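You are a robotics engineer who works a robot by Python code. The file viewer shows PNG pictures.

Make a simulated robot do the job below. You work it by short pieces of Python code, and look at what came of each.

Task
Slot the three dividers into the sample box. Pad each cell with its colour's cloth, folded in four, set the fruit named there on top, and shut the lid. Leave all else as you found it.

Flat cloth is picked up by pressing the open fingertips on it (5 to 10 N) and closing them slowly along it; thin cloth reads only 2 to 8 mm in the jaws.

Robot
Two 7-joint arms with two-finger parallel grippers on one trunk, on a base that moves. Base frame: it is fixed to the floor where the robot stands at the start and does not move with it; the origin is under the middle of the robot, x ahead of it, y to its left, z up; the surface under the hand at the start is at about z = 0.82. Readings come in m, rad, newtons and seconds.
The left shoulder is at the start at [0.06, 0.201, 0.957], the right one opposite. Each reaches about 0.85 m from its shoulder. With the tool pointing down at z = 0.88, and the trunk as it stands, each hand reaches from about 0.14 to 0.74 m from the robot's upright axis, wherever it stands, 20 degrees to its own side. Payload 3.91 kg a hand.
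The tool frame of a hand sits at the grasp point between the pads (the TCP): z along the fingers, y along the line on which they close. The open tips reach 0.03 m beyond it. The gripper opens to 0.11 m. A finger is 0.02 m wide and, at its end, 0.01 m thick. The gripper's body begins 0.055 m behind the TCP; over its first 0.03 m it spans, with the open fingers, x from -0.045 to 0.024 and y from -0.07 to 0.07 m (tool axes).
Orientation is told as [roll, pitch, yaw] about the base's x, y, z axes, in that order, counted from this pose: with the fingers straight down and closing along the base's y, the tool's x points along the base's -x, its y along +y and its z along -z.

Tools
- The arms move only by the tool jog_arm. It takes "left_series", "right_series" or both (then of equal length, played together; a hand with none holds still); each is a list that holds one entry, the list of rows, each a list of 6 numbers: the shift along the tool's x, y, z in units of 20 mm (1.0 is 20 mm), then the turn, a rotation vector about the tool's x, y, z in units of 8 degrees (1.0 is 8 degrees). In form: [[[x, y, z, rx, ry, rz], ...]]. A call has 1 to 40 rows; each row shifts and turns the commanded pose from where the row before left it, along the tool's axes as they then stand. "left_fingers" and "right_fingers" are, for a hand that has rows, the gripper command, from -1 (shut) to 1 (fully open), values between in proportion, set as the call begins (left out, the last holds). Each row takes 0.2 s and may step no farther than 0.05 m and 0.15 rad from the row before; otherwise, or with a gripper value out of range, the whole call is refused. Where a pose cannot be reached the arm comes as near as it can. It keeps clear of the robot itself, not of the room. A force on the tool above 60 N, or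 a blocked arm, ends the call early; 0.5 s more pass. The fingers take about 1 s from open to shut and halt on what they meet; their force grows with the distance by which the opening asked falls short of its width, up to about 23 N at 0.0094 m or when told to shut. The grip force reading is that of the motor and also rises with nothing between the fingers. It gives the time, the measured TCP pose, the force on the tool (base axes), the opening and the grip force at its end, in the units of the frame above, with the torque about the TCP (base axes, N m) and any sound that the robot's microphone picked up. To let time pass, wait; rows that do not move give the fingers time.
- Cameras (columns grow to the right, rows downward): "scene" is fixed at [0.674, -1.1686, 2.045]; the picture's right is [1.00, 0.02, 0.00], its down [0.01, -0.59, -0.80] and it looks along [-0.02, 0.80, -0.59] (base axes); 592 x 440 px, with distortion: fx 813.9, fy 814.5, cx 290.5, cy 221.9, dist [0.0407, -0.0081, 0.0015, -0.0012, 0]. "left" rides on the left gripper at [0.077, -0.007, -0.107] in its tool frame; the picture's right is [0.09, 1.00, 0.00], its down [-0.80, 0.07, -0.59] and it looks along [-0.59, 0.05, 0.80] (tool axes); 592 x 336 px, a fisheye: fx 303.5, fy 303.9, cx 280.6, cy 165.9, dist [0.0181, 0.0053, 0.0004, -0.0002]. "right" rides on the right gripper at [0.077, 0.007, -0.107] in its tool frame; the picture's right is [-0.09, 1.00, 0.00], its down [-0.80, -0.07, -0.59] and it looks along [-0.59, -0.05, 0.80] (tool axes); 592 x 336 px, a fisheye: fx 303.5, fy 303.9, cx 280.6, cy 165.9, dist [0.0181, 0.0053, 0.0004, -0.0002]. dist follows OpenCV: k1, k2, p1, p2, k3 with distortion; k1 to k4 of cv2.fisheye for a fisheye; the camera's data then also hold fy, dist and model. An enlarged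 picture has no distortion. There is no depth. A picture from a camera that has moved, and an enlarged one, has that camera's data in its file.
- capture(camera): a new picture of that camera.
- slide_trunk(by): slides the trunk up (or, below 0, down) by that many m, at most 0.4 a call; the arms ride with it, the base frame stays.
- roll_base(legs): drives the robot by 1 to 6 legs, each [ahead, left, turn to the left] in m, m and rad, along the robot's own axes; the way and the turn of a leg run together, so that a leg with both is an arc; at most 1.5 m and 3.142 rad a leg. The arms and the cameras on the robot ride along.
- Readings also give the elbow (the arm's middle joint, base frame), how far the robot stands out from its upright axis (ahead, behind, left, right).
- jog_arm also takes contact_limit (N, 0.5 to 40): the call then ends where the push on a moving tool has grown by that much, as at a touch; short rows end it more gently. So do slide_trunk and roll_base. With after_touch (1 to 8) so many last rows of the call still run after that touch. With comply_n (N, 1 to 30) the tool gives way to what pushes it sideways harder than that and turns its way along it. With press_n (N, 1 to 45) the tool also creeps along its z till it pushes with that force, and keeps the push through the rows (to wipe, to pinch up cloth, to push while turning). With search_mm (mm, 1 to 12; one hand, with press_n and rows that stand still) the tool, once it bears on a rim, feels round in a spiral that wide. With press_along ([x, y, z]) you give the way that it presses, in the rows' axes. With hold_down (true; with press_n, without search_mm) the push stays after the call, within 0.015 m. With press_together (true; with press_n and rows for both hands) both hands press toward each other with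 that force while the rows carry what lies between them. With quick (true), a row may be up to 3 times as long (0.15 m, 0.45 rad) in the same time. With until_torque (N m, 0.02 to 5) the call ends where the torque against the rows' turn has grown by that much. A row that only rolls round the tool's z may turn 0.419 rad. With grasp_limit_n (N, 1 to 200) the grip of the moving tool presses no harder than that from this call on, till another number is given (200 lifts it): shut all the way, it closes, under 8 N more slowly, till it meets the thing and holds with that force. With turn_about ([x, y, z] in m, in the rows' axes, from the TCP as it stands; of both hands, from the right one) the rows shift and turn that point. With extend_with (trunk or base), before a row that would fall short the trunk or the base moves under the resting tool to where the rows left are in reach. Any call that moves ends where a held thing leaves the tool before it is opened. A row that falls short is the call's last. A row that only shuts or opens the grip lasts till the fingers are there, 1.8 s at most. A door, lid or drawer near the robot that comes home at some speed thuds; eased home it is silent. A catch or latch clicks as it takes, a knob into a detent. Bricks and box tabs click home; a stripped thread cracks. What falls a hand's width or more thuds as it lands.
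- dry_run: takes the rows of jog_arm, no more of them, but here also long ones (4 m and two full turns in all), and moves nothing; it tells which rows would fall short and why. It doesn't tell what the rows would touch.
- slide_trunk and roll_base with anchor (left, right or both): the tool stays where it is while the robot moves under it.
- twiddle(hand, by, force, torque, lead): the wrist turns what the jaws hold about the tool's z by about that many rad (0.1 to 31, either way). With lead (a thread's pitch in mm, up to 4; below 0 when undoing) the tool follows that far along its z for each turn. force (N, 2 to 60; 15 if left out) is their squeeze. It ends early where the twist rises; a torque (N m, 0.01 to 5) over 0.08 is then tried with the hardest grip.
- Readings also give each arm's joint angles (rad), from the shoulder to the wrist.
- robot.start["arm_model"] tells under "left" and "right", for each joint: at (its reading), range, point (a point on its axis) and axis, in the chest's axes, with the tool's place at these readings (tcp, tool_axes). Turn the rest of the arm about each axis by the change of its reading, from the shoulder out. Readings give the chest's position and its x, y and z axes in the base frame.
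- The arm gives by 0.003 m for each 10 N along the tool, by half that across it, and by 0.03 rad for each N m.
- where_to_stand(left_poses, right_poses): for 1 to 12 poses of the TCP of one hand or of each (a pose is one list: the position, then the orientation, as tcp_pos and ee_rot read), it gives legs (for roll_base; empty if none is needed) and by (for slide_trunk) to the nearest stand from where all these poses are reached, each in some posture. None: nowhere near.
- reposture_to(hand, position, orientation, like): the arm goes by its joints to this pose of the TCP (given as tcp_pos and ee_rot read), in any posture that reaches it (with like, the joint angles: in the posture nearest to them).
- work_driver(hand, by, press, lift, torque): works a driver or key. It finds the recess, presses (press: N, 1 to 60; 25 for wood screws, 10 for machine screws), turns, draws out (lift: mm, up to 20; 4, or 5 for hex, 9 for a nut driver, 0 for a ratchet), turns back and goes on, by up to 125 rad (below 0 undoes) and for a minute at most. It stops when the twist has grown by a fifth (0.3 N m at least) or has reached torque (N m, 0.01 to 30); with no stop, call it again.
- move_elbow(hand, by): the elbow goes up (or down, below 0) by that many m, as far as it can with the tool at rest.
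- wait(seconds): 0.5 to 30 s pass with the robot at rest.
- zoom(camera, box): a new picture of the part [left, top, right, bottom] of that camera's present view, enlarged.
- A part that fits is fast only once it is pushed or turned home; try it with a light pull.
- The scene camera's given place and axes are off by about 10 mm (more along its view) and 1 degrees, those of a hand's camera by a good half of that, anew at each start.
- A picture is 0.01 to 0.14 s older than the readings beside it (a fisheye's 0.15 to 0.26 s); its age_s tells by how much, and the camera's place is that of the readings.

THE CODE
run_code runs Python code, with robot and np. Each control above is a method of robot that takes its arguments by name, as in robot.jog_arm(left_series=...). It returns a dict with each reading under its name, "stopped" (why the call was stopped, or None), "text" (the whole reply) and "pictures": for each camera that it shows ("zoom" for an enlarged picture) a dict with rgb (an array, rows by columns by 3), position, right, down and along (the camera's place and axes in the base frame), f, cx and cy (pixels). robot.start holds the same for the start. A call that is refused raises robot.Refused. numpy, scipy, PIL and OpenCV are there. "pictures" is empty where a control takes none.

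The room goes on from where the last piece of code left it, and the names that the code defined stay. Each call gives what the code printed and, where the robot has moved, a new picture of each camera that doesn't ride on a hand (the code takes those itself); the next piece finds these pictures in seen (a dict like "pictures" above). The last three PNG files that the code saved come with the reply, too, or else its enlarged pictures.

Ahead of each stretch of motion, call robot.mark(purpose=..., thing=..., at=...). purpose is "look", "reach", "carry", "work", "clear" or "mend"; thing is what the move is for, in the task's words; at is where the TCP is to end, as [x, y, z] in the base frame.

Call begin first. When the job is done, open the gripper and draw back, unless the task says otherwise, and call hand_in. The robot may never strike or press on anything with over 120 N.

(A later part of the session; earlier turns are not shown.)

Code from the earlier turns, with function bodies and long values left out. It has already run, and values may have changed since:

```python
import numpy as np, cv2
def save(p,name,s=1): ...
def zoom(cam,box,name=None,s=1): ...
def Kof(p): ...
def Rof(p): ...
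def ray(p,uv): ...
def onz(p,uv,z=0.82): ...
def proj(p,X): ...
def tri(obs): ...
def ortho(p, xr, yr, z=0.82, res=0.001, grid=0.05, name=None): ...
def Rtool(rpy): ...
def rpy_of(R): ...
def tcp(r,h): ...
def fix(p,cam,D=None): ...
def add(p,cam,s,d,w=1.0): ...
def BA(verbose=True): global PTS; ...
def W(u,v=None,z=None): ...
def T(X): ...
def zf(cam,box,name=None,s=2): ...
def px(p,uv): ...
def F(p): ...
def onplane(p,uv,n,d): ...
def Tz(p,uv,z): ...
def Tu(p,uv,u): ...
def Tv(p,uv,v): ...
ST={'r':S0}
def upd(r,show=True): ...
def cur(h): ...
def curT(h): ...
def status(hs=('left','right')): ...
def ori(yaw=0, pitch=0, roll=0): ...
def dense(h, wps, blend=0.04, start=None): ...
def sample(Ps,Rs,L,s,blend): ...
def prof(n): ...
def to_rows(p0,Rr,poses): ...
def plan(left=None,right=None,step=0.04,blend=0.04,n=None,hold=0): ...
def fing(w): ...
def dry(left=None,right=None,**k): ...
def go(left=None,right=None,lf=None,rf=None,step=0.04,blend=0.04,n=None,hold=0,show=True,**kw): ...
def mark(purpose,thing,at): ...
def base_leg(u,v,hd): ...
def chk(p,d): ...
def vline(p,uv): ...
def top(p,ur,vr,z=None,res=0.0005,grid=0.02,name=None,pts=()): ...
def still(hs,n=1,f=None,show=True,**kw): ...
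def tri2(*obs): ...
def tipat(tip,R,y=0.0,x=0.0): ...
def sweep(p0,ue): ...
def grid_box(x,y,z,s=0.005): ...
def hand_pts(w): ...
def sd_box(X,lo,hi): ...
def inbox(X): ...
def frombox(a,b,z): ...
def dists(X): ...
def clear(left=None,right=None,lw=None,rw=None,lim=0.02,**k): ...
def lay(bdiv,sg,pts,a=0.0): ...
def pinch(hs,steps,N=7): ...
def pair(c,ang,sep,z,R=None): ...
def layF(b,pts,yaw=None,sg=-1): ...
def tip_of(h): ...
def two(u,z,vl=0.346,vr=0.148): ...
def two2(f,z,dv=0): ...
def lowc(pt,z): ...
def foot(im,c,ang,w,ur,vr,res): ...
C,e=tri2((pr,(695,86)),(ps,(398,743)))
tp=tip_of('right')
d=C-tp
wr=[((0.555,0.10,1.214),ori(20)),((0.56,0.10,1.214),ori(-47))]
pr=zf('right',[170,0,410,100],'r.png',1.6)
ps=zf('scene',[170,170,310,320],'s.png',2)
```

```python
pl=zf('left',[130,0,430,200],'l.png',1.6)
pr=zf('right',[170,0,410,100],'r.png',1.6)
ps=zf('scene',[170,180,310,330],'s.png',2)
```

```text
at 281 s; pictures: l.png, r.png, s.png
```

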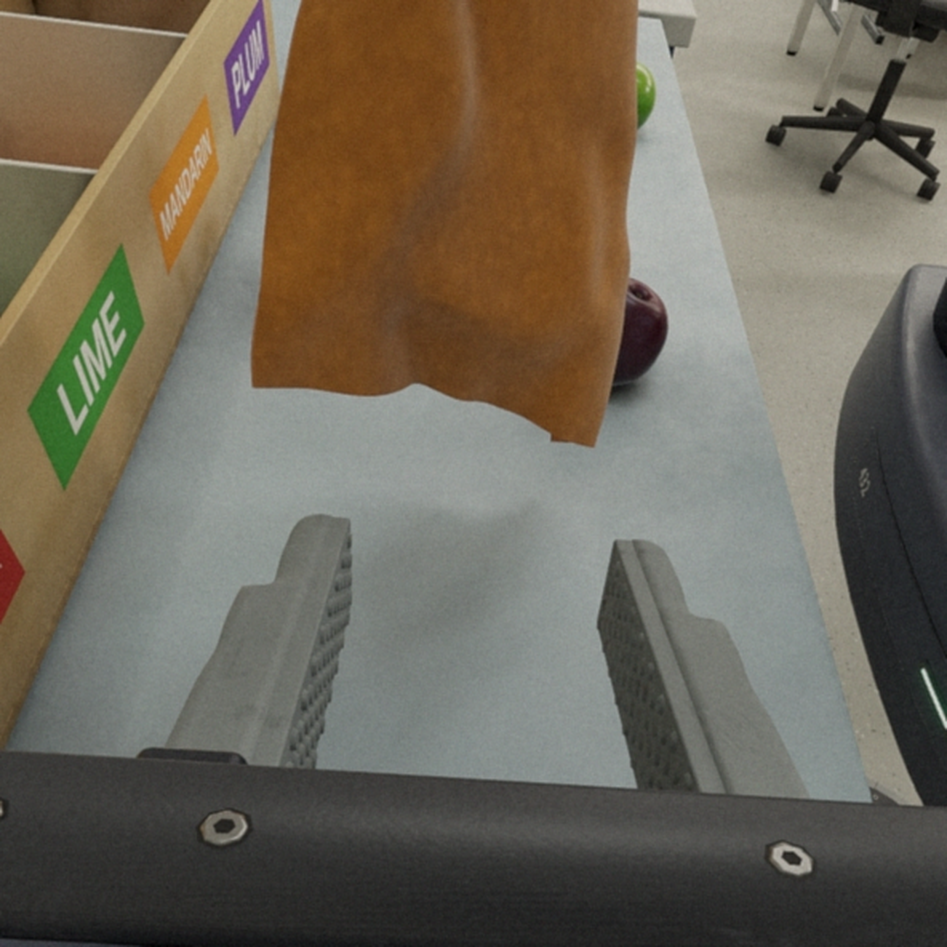

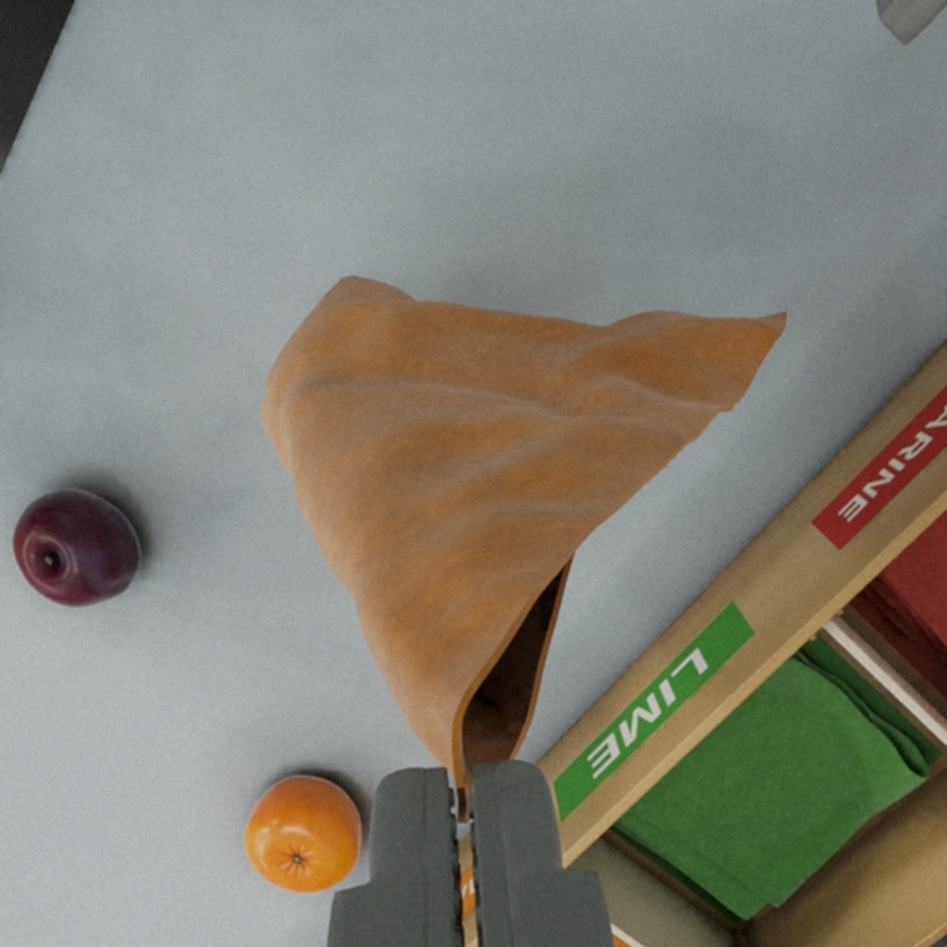

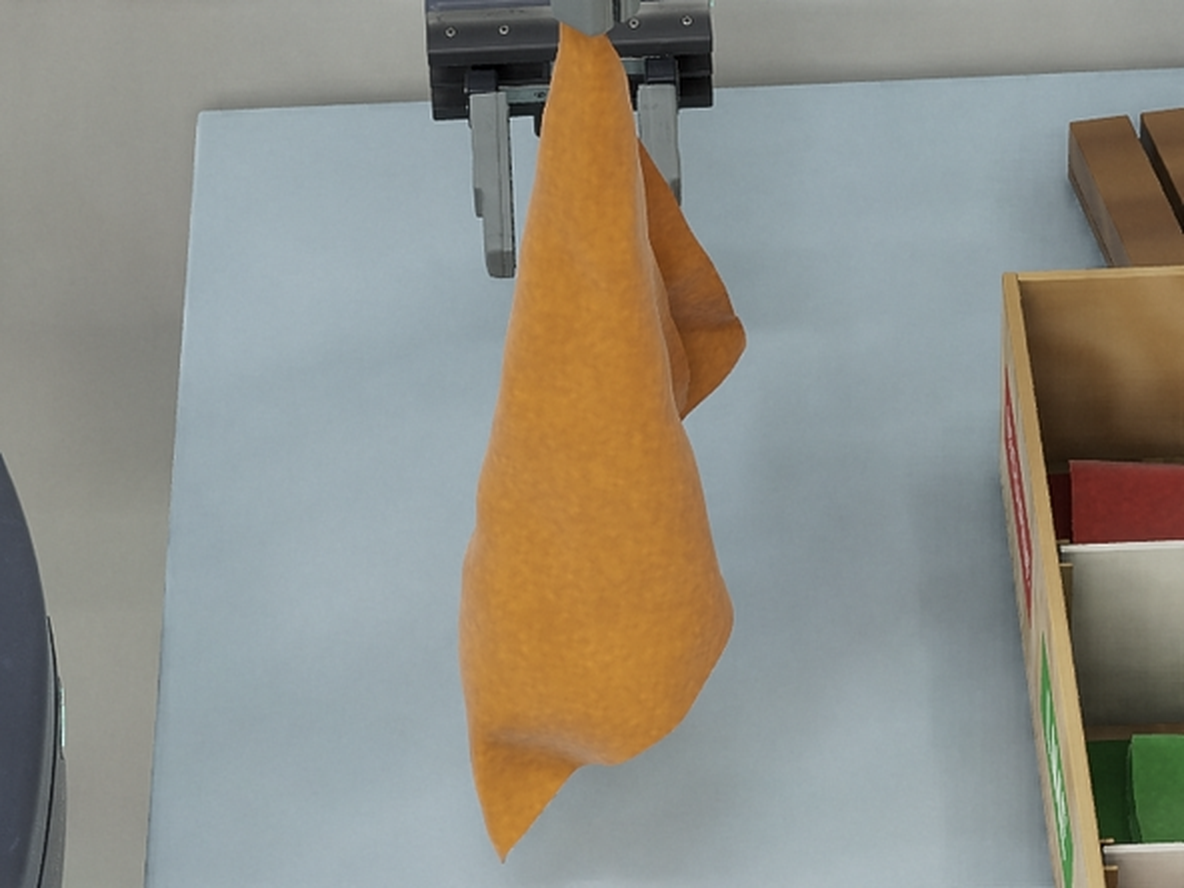

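```python
import time
def cornerpix():
    p=zf('right',[170,0,410,100],None,1.6); im=p['rgb'].astype(int)
    m=(im[...,0]-im[...,2]>45)&(im[...,0]>im[...,1]+25); m[280:]=False; m[:,520:]=False
    ys,xs=np.nonzero(m); i=np.argmax(xs-ys*0.7); return p,(xs[i]*1.6,ys[i]*1.6)
for k in range(8):
    p,uv=cornerpix(); print(uv); time.sleep(0.3)
pl=zf('left',[130,0,430,200],'l.png',1.6)
pr=zf('right',[170,0,410,100],'r.png',1.6)
ps=zf('scene',[170,180,310,330],'s.png',2)
```

```text
(np.float64(784.0), np.float64(313.6))
(np.float64(784.0), np.float64(313.6))
(np.float64(784.0), np.float64(315.20000000000005))
(np.float64(784.0), np.float64(313.6))
(np.float64(784.0), np.float64(313.6))
(np.float64(784.0), np.float64(315.20000000000005))
(np.float64(784.0), np.float64(315.20000000000005))
(np.float64(784.0), np.float64(313.6))
at 281 s; pictures: l.png, r.png, s.png
```

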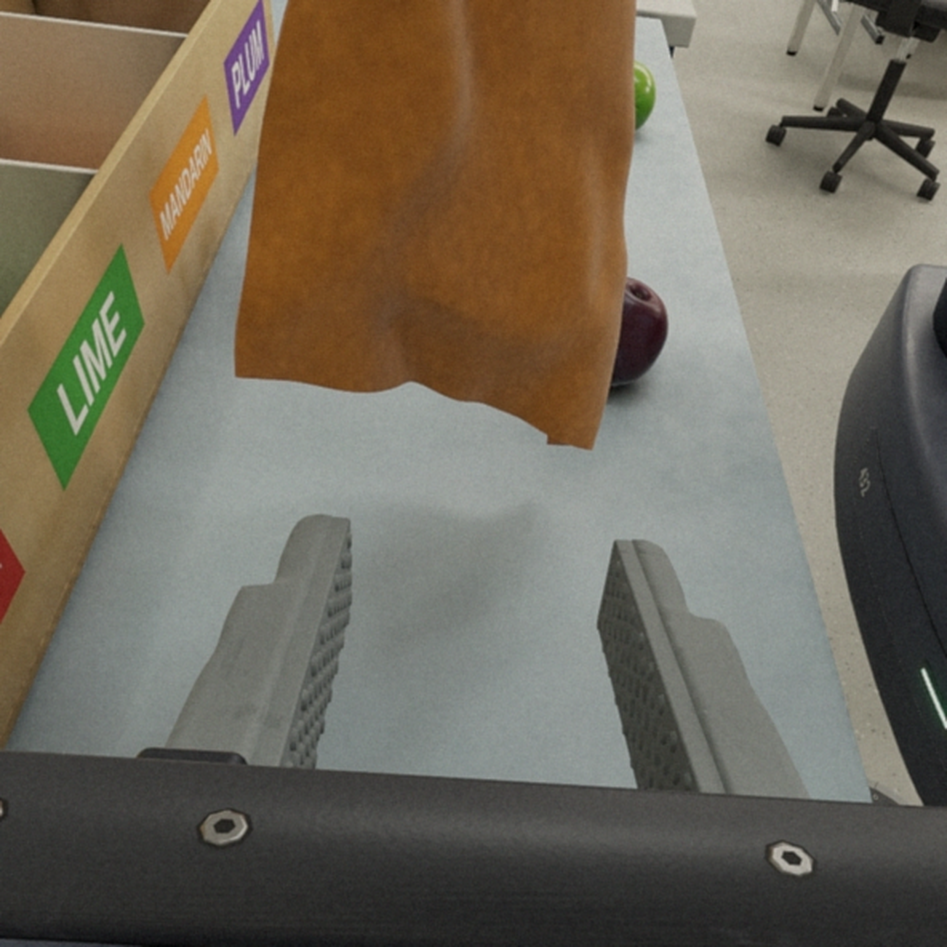

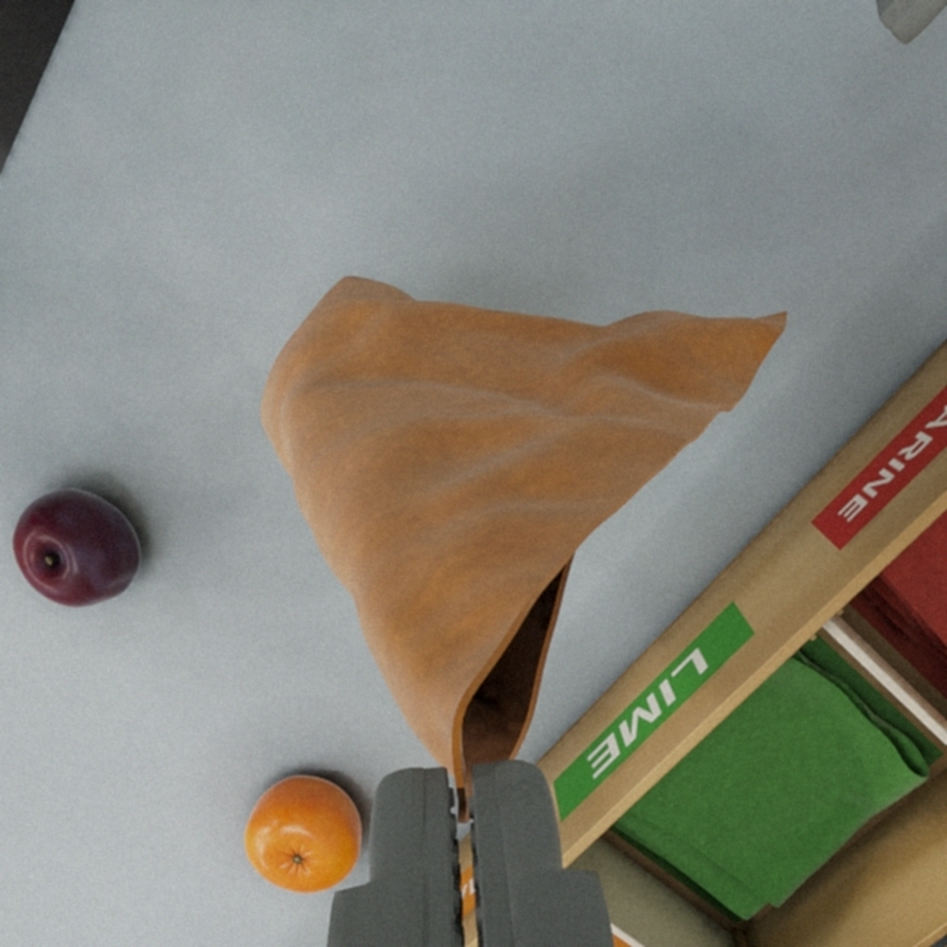

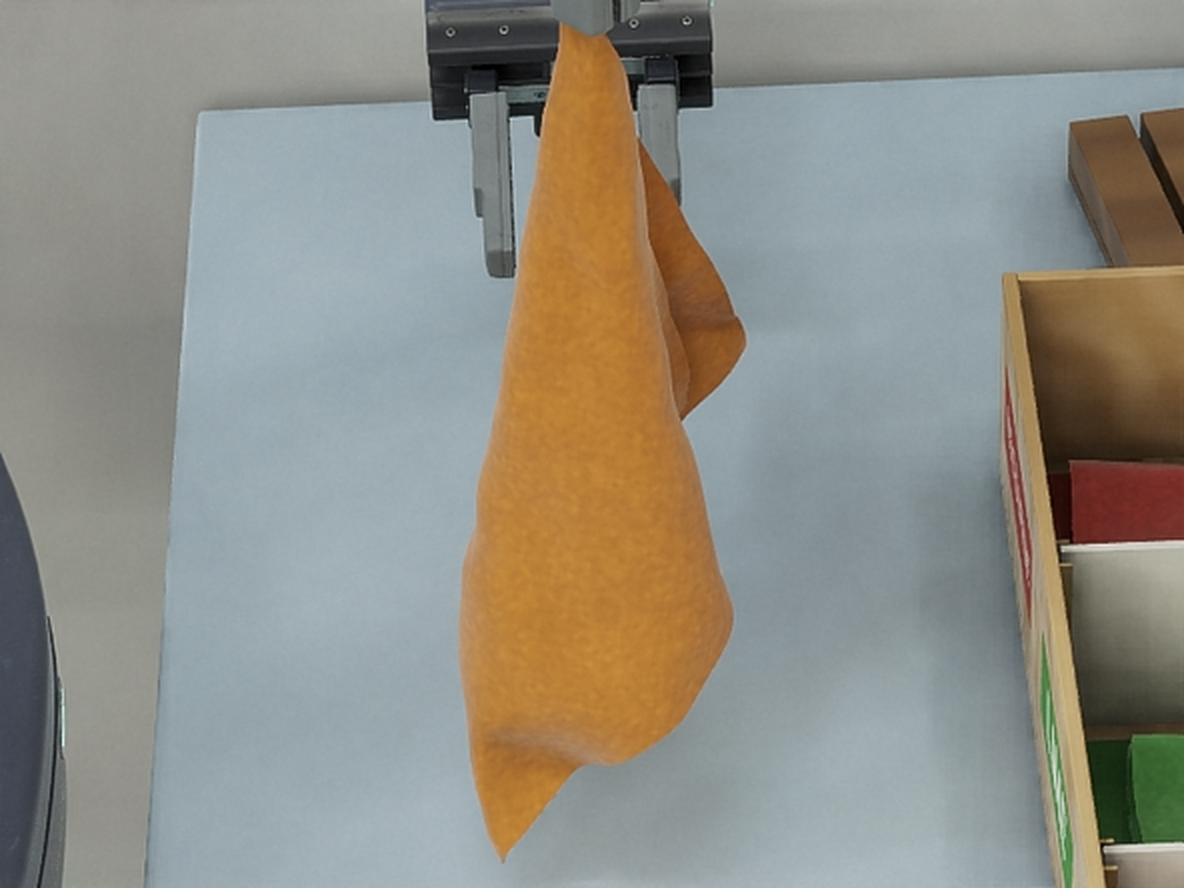

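```python
C,e=tri2((pr,(786,313)),(pl,(235,377))); print('corner',C,e)
print('mid',tri2((pr,(605,325)),(pl,(410,382))))
print('mid2',tri2((pr,(660,311)),(pl,(360,391))))
print('scene',tri2((pr,(728,410)),(ps,(737,318))))
print('corner scene',tri2((pr,(786,313)),(ps,(745,345))))
tp=tip_of('right'); print(tp, np.linalg.norm(C-tp))
d=C-tp; print('azimuth',np.degrees(np.arctan2(d[1],d[0])),np.hypot(d[0],d[1]))
```

```text
corner [0.6114 0.1933 0.9723] [0.0005, 0.0005]
mid (array([0.5738, 0.1589, 0.9515]), [0.0019, 0.0019])
mid2 (array([0.5851, 0.1717, 0.9559]), [0.0003, 0.0003])
scene (array([0.6062, 0.1648, 1.0074]), [0.0006, 0.0006])
corner scene (array([0.6104, 0.193 , 0.9739]), [0.0001, 0.0001])
[0.5598 0.1002 1.1841] 0.23702523479789417
azimuth 61.011133017192854 0.10637656625113752
at 281 s; pictures: none, as the robot has not moved
```

```python
for yw in (50,58):
    RL=ori(yw,-68)
    tipL=C+0.021*RL[:,2]+0.009*RL[:,0]
    pre=tipL-0.05*RL[:,2]
    wl=[tipat(pre,RL),tipat(tipL,RL)]
    print(yw,tipL,pre); clear(left=wl,lw=0.045,lim=0.06); dry(left=wl)
print([j['range'] for j in robot.start['arm_model']['left']['joints']] if 'joints' in robot.start['arm_model']['left'] else robot.start['arm_model']['left'])
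```

```text
50 [0.5967 0.1758 0.9728] [0.6265 0.2113 0.9915]
left {'front': (0.0581, 0.98)}
hand-hand 0.161
9 rows: every row is in reach
58 [0.5992 0.1739 0.9728] [0.6238 0.2132 0.9915]
left {}
hand-hand 0.16
8 rows: every row is in reach
{'at': [-0.36861, 0.22986, 0.09721, 1.17757, -0.35133, 1.88007, 0.38362], 'range': [[-2.25147, 2.25147], [-1.46608, 2.05949], [-2.56563, 2.56563], [0.03491, 2.6529], [-2.86234, 2.86234], [-2.00713, 2.00713], [-3.00197, 3.00197]], 'point': [[0.0588, 0.1462, -0.1509], [0.0586, 0.2014, 0.0003], [0.08, 0.2274, 0.096], [0.1299, 0.2881, 0.3191], [0.2181, 0.2527, 0.3496], [0.4056, 0.1774, 0.4143], [0.4057, 0.1774, 0.3443]], 'axis': [[-0.0014, 0.3429, 0.9394], [0.3607, 0.8763, -0.3193], [-0.2111, -0.2567, -0.9432], [0.4472, 0.8326, -0.3267], [-0.8837, 0.355, -0.305], [0.3724, 0.9281, 0.0011], [-0.0011, -0.0007, 1.0]], 'slides': [False, False, False, False, False, False, False], 'tcp': [0.4059, 0.1775, 0.2093], 'tool_axes': [[-1.0, -0.002, -0.0011], [-0.002, 1.0, 0.0007], [0.0011, 0.0007, -1.0]]}
at 281 s; pictures: scene
```

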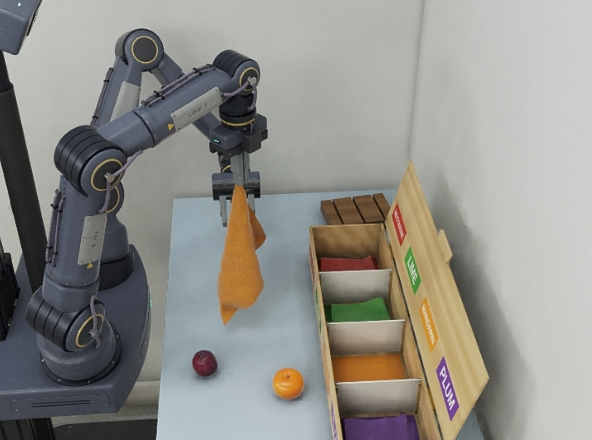

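```python
RL=ori(50,-68)
tipL=C+0.021*RL[:,2]+0.009*RL[:,0]
pre=tipL-0.055*RL[:,2]
wl=[tipat((0.605,0.245,0.99),ori(65,-69)),tipat(pre,RL)]
mark('reach','orange cloth',tipat(tipL,RL)[0])
go(left=wl,lf=0.045,step=0.025,blend=0.02)
```

```text
t 283.5 stopped None | base u,v,hd [0.1622 0.1113] -0.2 chest z 1.0346
  left T [0.6471 0.2355 1.0047] rpy [ 0.  68.2 49.9] F [-0.3  0.  -0.2] open 0.045 gf 0.0 elb [0.49 0.45 1.2 ] q [0.25 0.92 0.32 1.13 0.36 1.82 1.01]
  right T [0.56   0.1003 1.214 ] rpy [ -0.2  -0.3 -46.8] F [-0.3  0.   0.1] open 0.002 gf 9.6 elb [ 0.31 -0.09  1.36] q [-0.91  0.45 -0.25  1.16 -0.18  1.76  1.47]
   ["left joints allow a turn about the tool's z of: [4.887, -2.269]"]
at 284 s; pictures: scene
```

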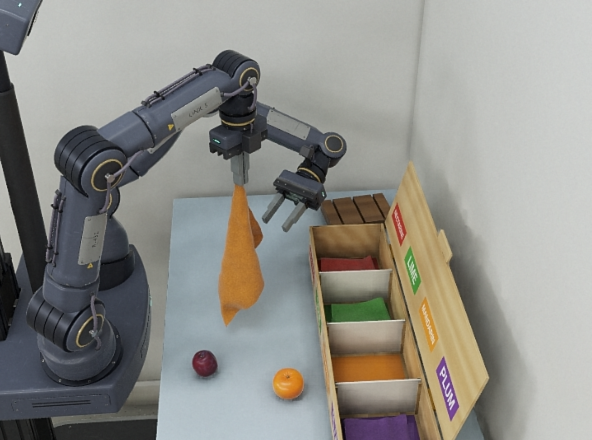

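```python
pl=zf('left',[170,20,410,220],'l.png',1.6)
pr=zf('right',[200,0,440,100],'r.png',1.6)
```

```text
at 284 s; pictures: l.png, r.png
```

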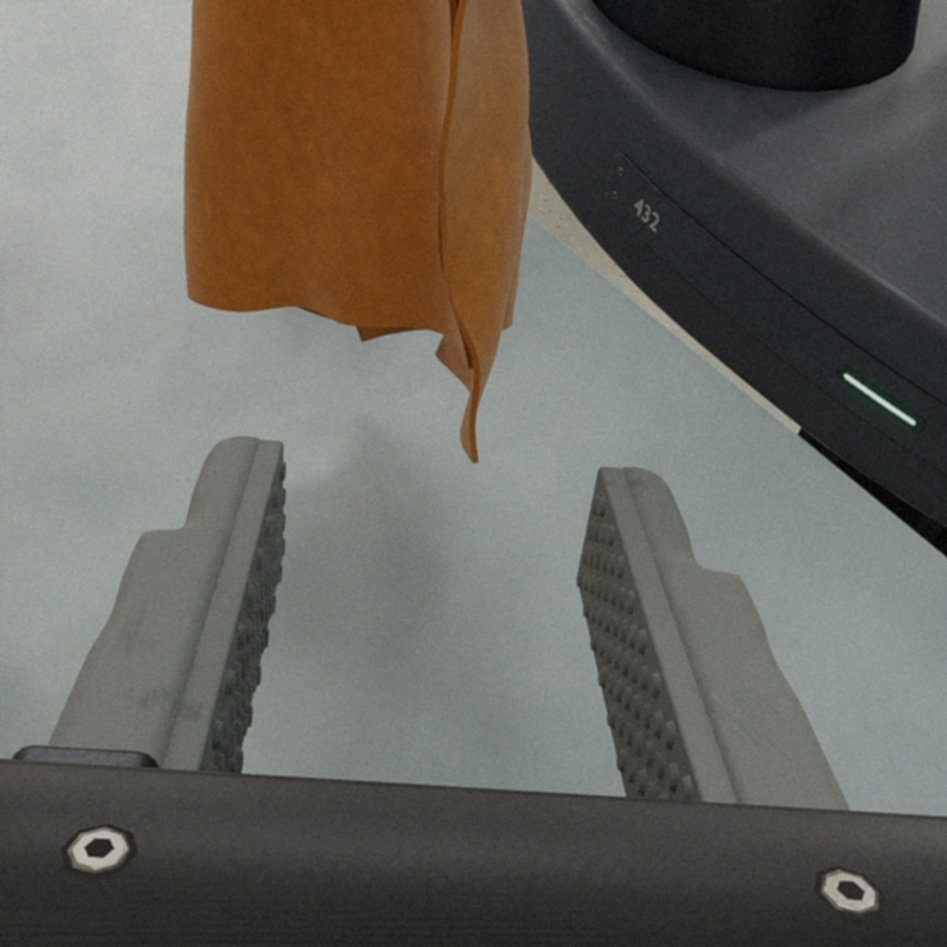

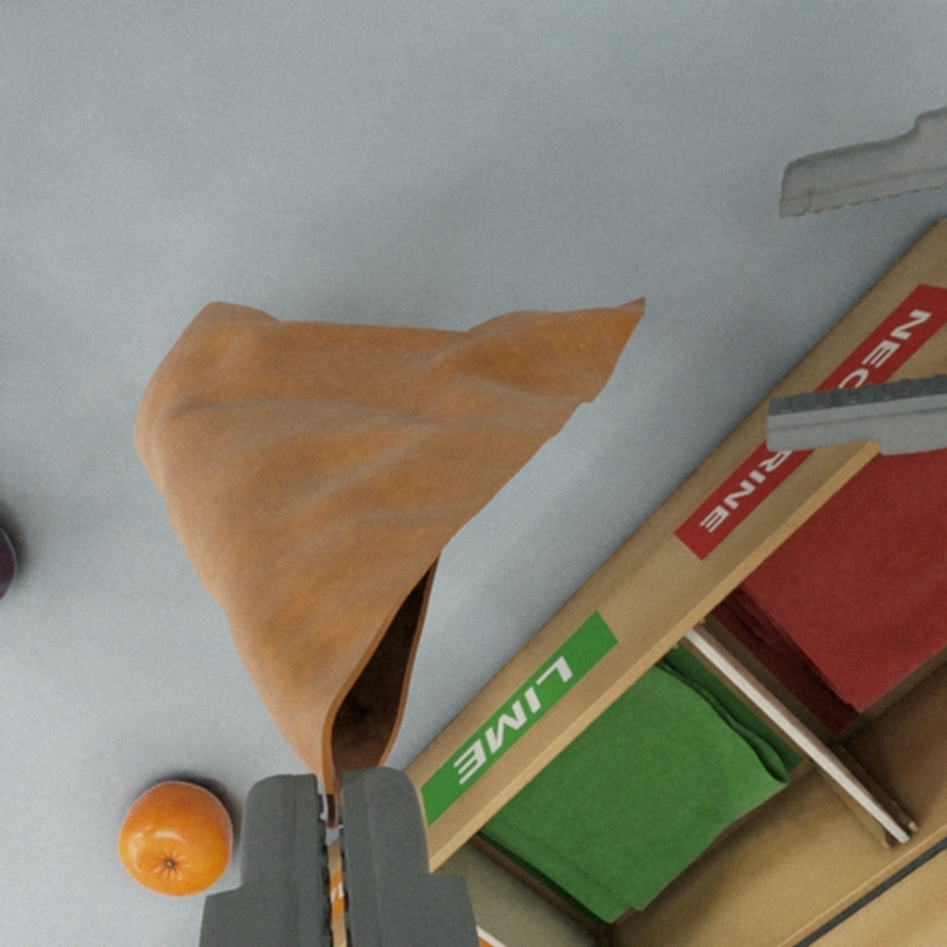

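```python
C,e=tri2((pr,(644,298)),(pl,(476,462))); print('corner',C,e)
tipL=C+0.021*RL[:,2]+0.008*RL[:,0]
print(tipL, np.linalg.norm(tipL-tip_of('right')))
go(left=[tipat(tipL,RL)],step=0.02,show=False)
pl=zf('left',[190,40,390,220],'l.png',1.6)
mark('work','orange cloth',tipat(tipL,RL)[0])
still(['left'],1,f=0.0)
pl2=zf('left',[190,40,390,220],'l2.png',1.6)
pr=zf('right',[200,0,440,100],'r.png',1.6)
```

```text
corner [0.6036 0.1969 0.9731] [0.0002, 0.0002]
[0.5892 0.1797 0.9727] 0.2277176350998665
t 285.6 stopped None | base u,v,hd [0.1622 0.1113] -0.2 chest z 1.0346
  left T [0.6071 0.2014 0.9838] rpy [-0.4 68.  49.6] F [-0.1  0.1 -0.1] open 0.002 gf 23.1 elb [0.48 0.45 1.22] q [0.24 0.87 0.32 1.37 0.37 1.64 0.96]
  right T [0.56   0.1002 1.214 ] rpy [ -0.2  -0.3 -46.8] F [-0.3  0.2  0. ] open 0.002 gf 9.9 elb [ 0.31 -0.09  1.36] q [-0.91  0.45 -0.25  1.16 -0.18  1.76  1.47]
   ["left joints allow a turn about the tool's z of: [5.061, -2.269]"]
at 286 s; pictures: scene, l.png, l2.png, r.png
```

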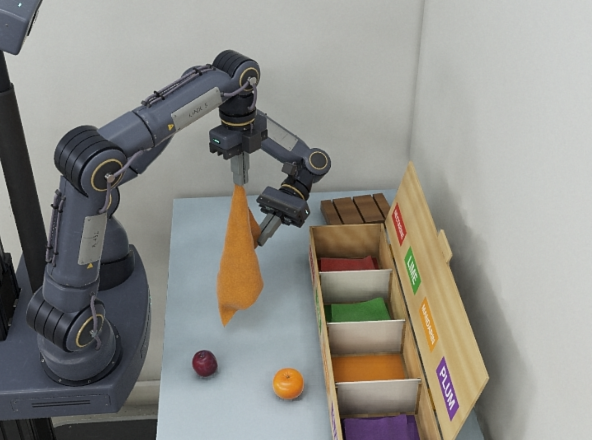

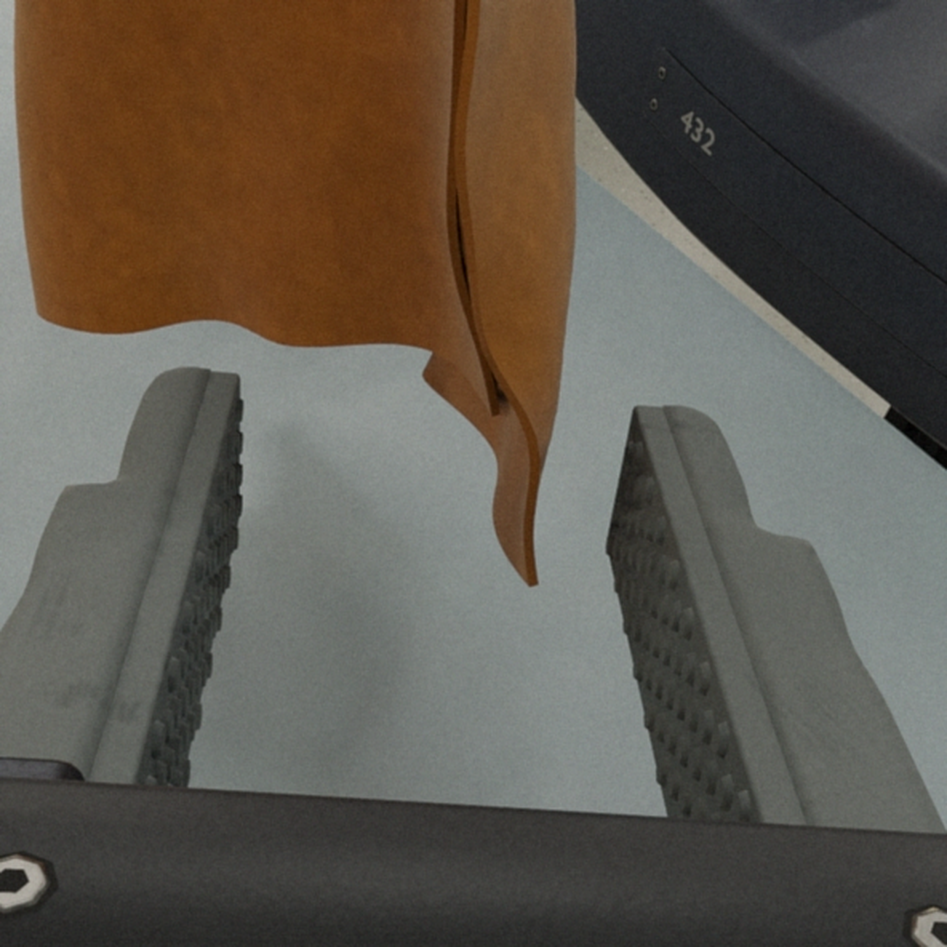

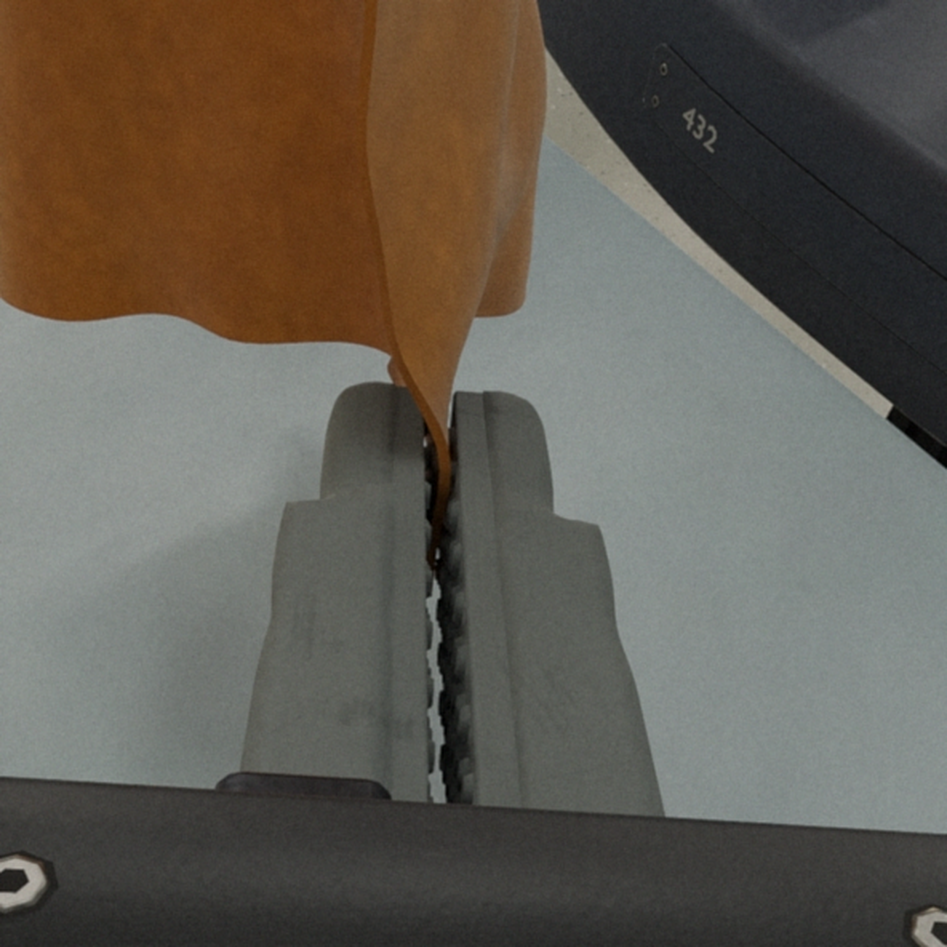

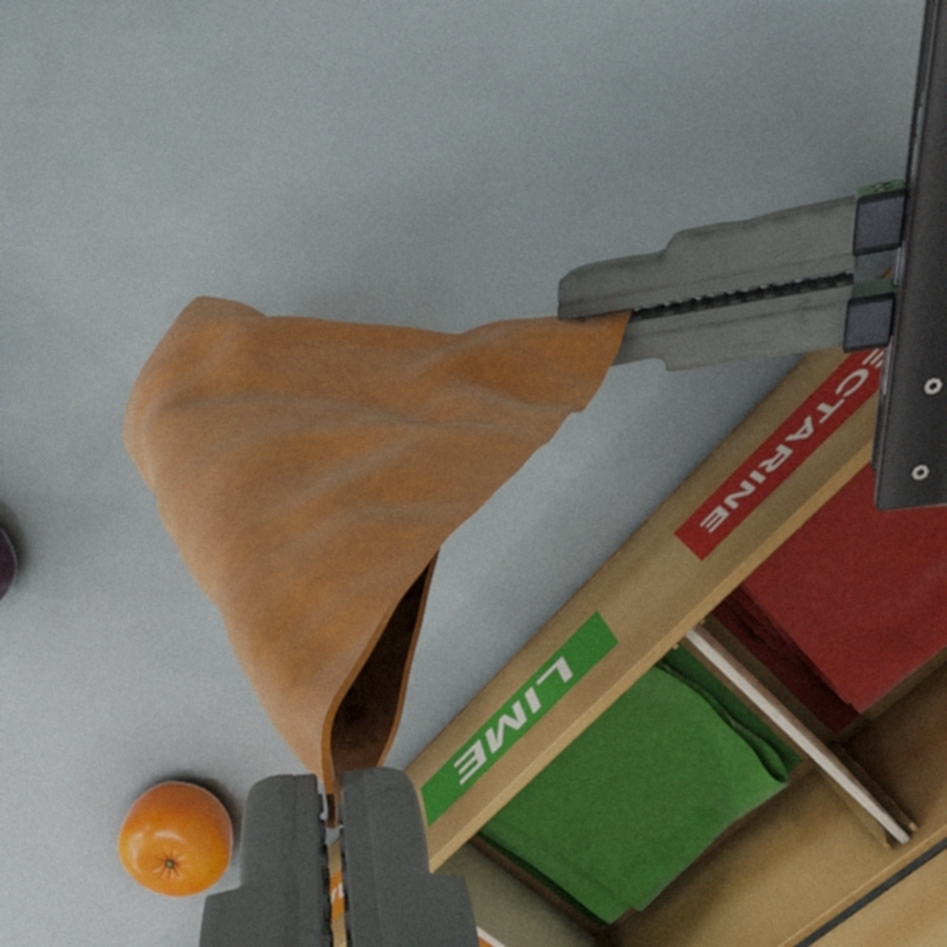

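```python
RLh=ori(90,-8); RRh=ori(-90,-35)
def two(u,z,vl=0.358,vr=0.135,dz=0.011): return tipat([u,vl,z],RLh),tipat([u,vr,z+dz],RRh)
l,r=two(0.53,1.095)
wl=[tipat((0.57,0.285,1.03),ori(72,-38)),l]; wr=[tipat((0.548,0.118,1.16),ori(-70,-16)),r]
clear(left=wl,right=wr,lim=0.05); dry(left=wl,right=wr,step=0.025)
PO=ST['plan']
print([round(float(np.linalg.norm((a[0]+0.03*a[1][:,2])-(b[0]+0.03*b[1][:,2]))),3) for a,b in zip(PO['left'],PO['right'])])
```

```text
left {}
right {}
hand-hand 0.123
17 rows: every row is in reach
[0.226, 0.222, 0.217, 0.214, 0.212, 0.21, 0.21, 0.21, 0.21, 0.208, 0.207, 0.207, 0.208, 0.211, 0.216, 0.221, 0.223]
at 287 s; pictures: scene
```

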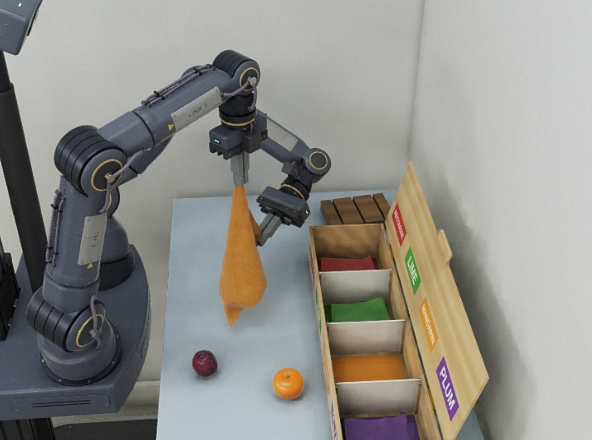

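```python
mark('work','orange cloth',l[0])
go(left=wl,right=wr,step=0.025)
time.sleep(2.5)
pl=zf('left',[100,0,460,200],'l.png',1.6)
pr=zf('right',[110,0,470,200],'r.png',1.6)
ps=zf('scene',[170,150,310,330],'s.png',2)
```

```text
t 291.0 stopped None | base u,v,hd [0.1622 0.1113] -0.2 chest z 1.0346
  left T [0.53   0.362  1.1246] rpy [ 0.  8. 90.] F [-0.1  0.  -0.4] open 0.002 gf 23.4 elb [0.22 0.43 1.35] q [ 0.11 -0.02  0.19  1.7  -0.21  1.48  1.68]
  right T [0.5306 0.1179 1.1301] rpy [  0.3  35.2 -89.9] F [0.  0.3 0.1] open 0.002 gf 9.6 elb [ 0.27 -0.16  1.36] q [-0.79  0.19 -0.31  1.77  0.33  1.08  1.92]
   ["left joints allow a turn about the tool's z of: [4.538, -1.222]", "right joints allow a turn about the tool's z of: [1.047, -5.061]"]
at 292 s; pictures: scene, l.png, r.png, s.png
```

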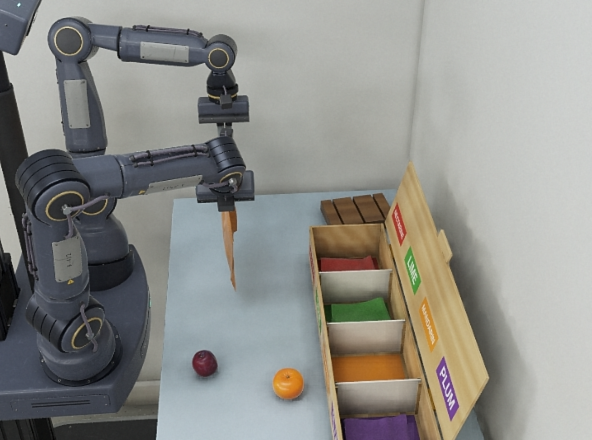

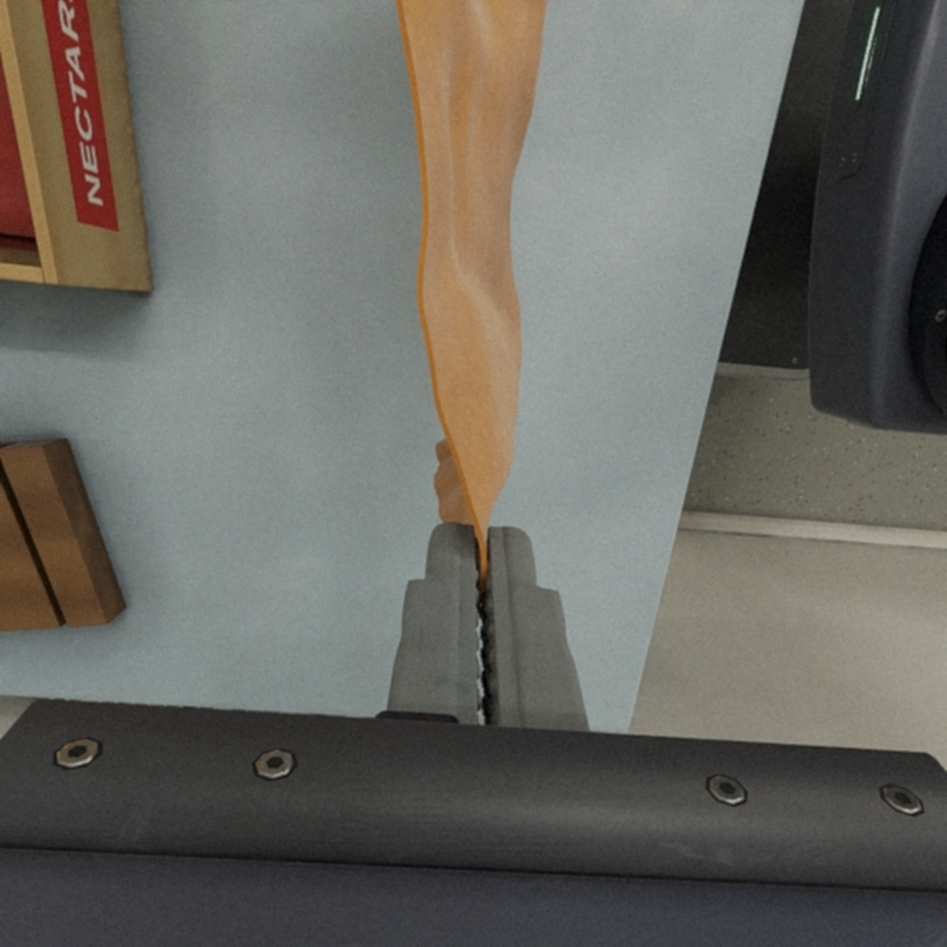

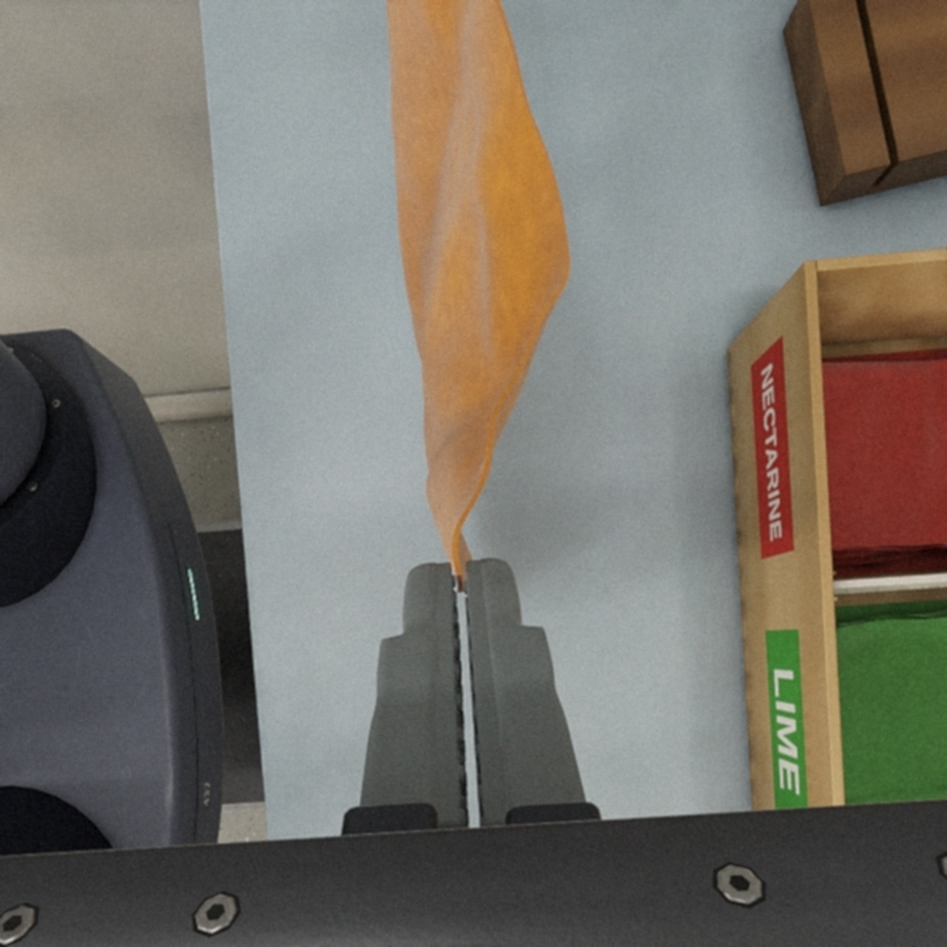

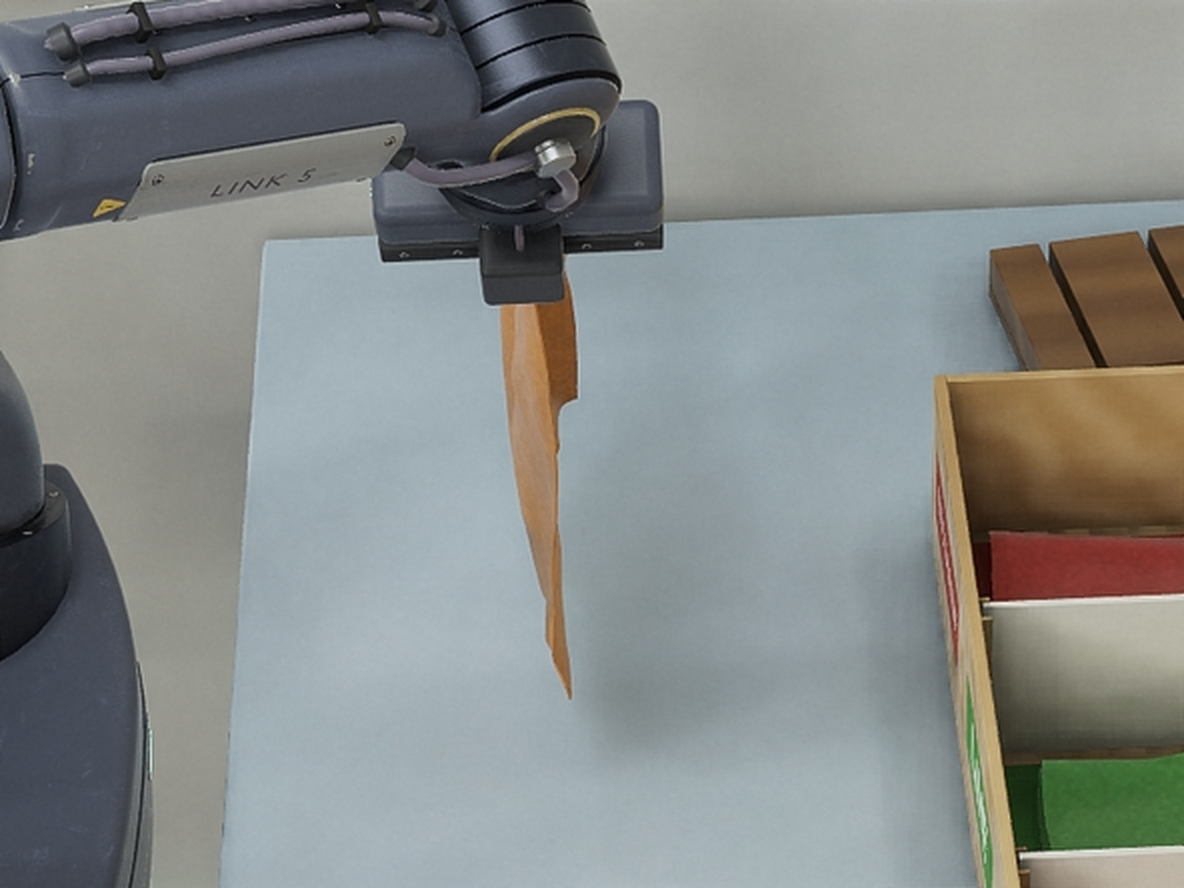

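```python
for v in (0.12,0.135,0.15): print('near',Tv(ps,(571,699),v))
for v in (0.35,0.365,0.38): print('far',Tv(ps,(578,400),v))
pl=zf('left',[60,0,500,60],'l.png',1.6)
pr=zf('right',[70,0,510,60],'r.png',1.6)
```

```text
near [0.5387 0.12   0.8858]
near [0.5385 0.135  0.873 ]
near [0.5383 0.15   0.8601]
far [0.5467 0.35   0.8813]
far [0.5465 0.365  0.8703]
far [0.5464 0.38   0.8592]
at 292 s; pictures: l.png, r.png
```

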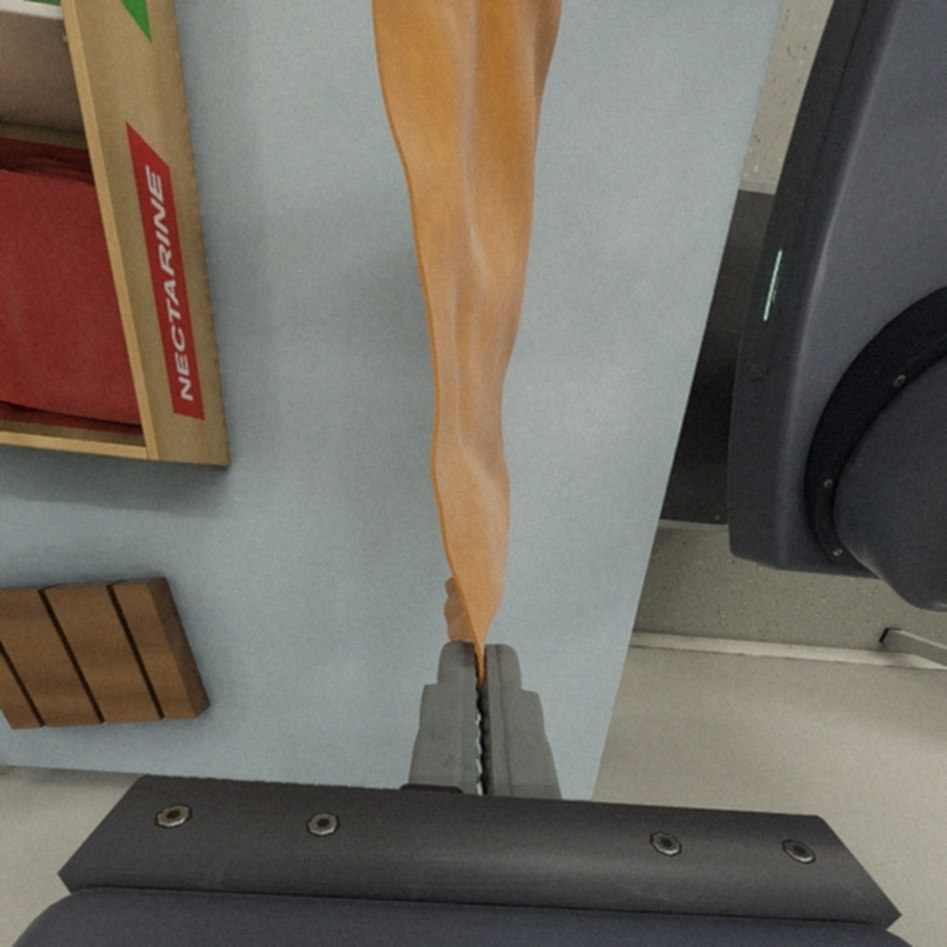

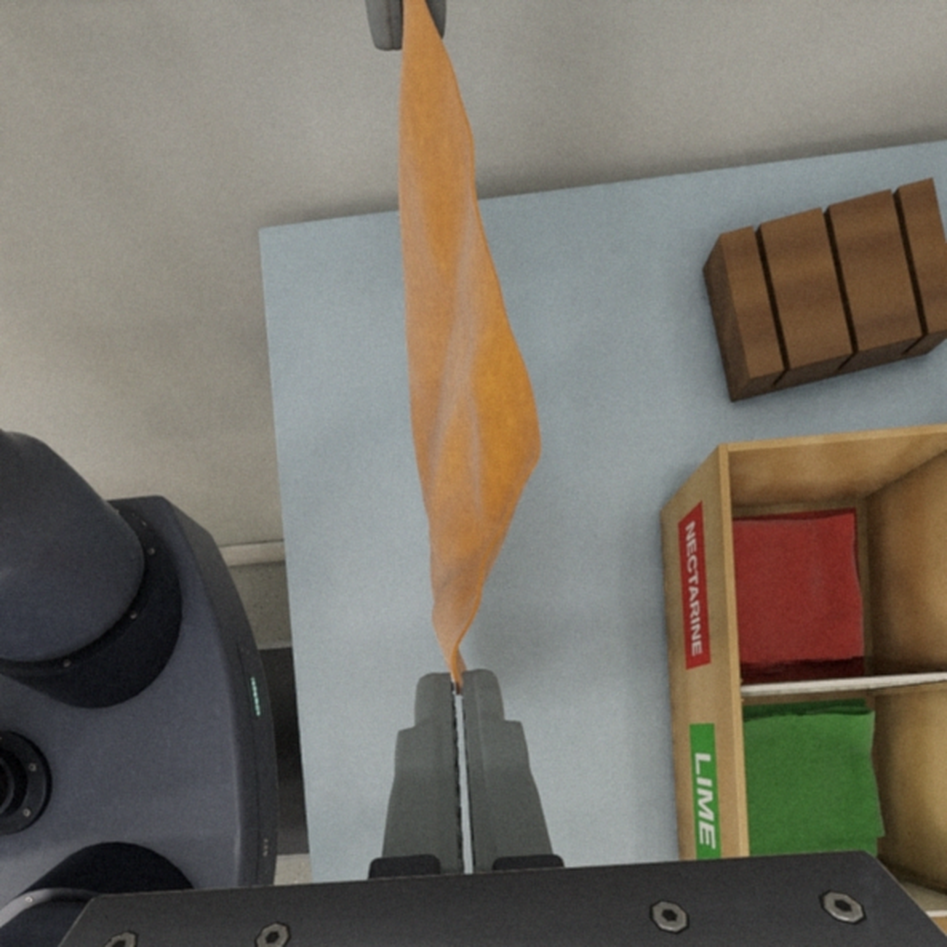

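```python
def two(u,z,vl=0.361,vr=0.132,dz=0.011): return tipat([u,vl,z],RLh),tipat([u,vr,z+dz],RRh)
pts=[(0.465,1.066),(0.495,1.041),(0.537,1.026),(0.637,0.933)]
wl=[two(*q)[0] for q in pts]; wr=[two(*q)[1] for q in pts]
clear(left=wl,right=wr,lim=0.05,blend=0.02); dry(left=wl,right=wr,step=0.018,blend=0.02)
mark('work','orange cloth',wl[-1][0])
go(left=wl,right=wr,step=0.018,blend=0.02)
pl=zf('left',[100,0,500,200],'l.png',1.6)
pr=zf('right',[60,0,460,200],'r.png',1.6)
ps=zf('scene',[170,170,320,320],'s.png',2)
```

```text
left {}
right {}
hand-hand 0.128
19 rows: every row is in reach
t 296.1 stopped None | base u,v,hd [0.1622 0.1113] -0.2 chest z 1.0348
  left T [0.6372 0.3657 0.9628] rpy [-0.   8.1 89.9] F [-0.4 -0.1 -0.5] open 0.002 gf 23.1 elb [0.36 0.44 1.31] q [ 0.19  0.43  0.15  1.66 -0.31  1.06  1.67]
  right T [0.6366 0.1146 0.9681] rpy [  0.   35.1 -89.9] F [-0.1  0.3  0.3] open 0.002 gf 10.2 elb [ 0.4  -0.09  1.32] q [-0.5   0.64 -0.3   1.69  0.59  0.86  1.43]
   ["left joints allow a turn about the tool's z of: [5.236, -2.443]", "right joints allow a turn about the tool's z of: [1.92, -5.585]"]
at 296 s; pictures: scene, l.png, r.png, s.png
```

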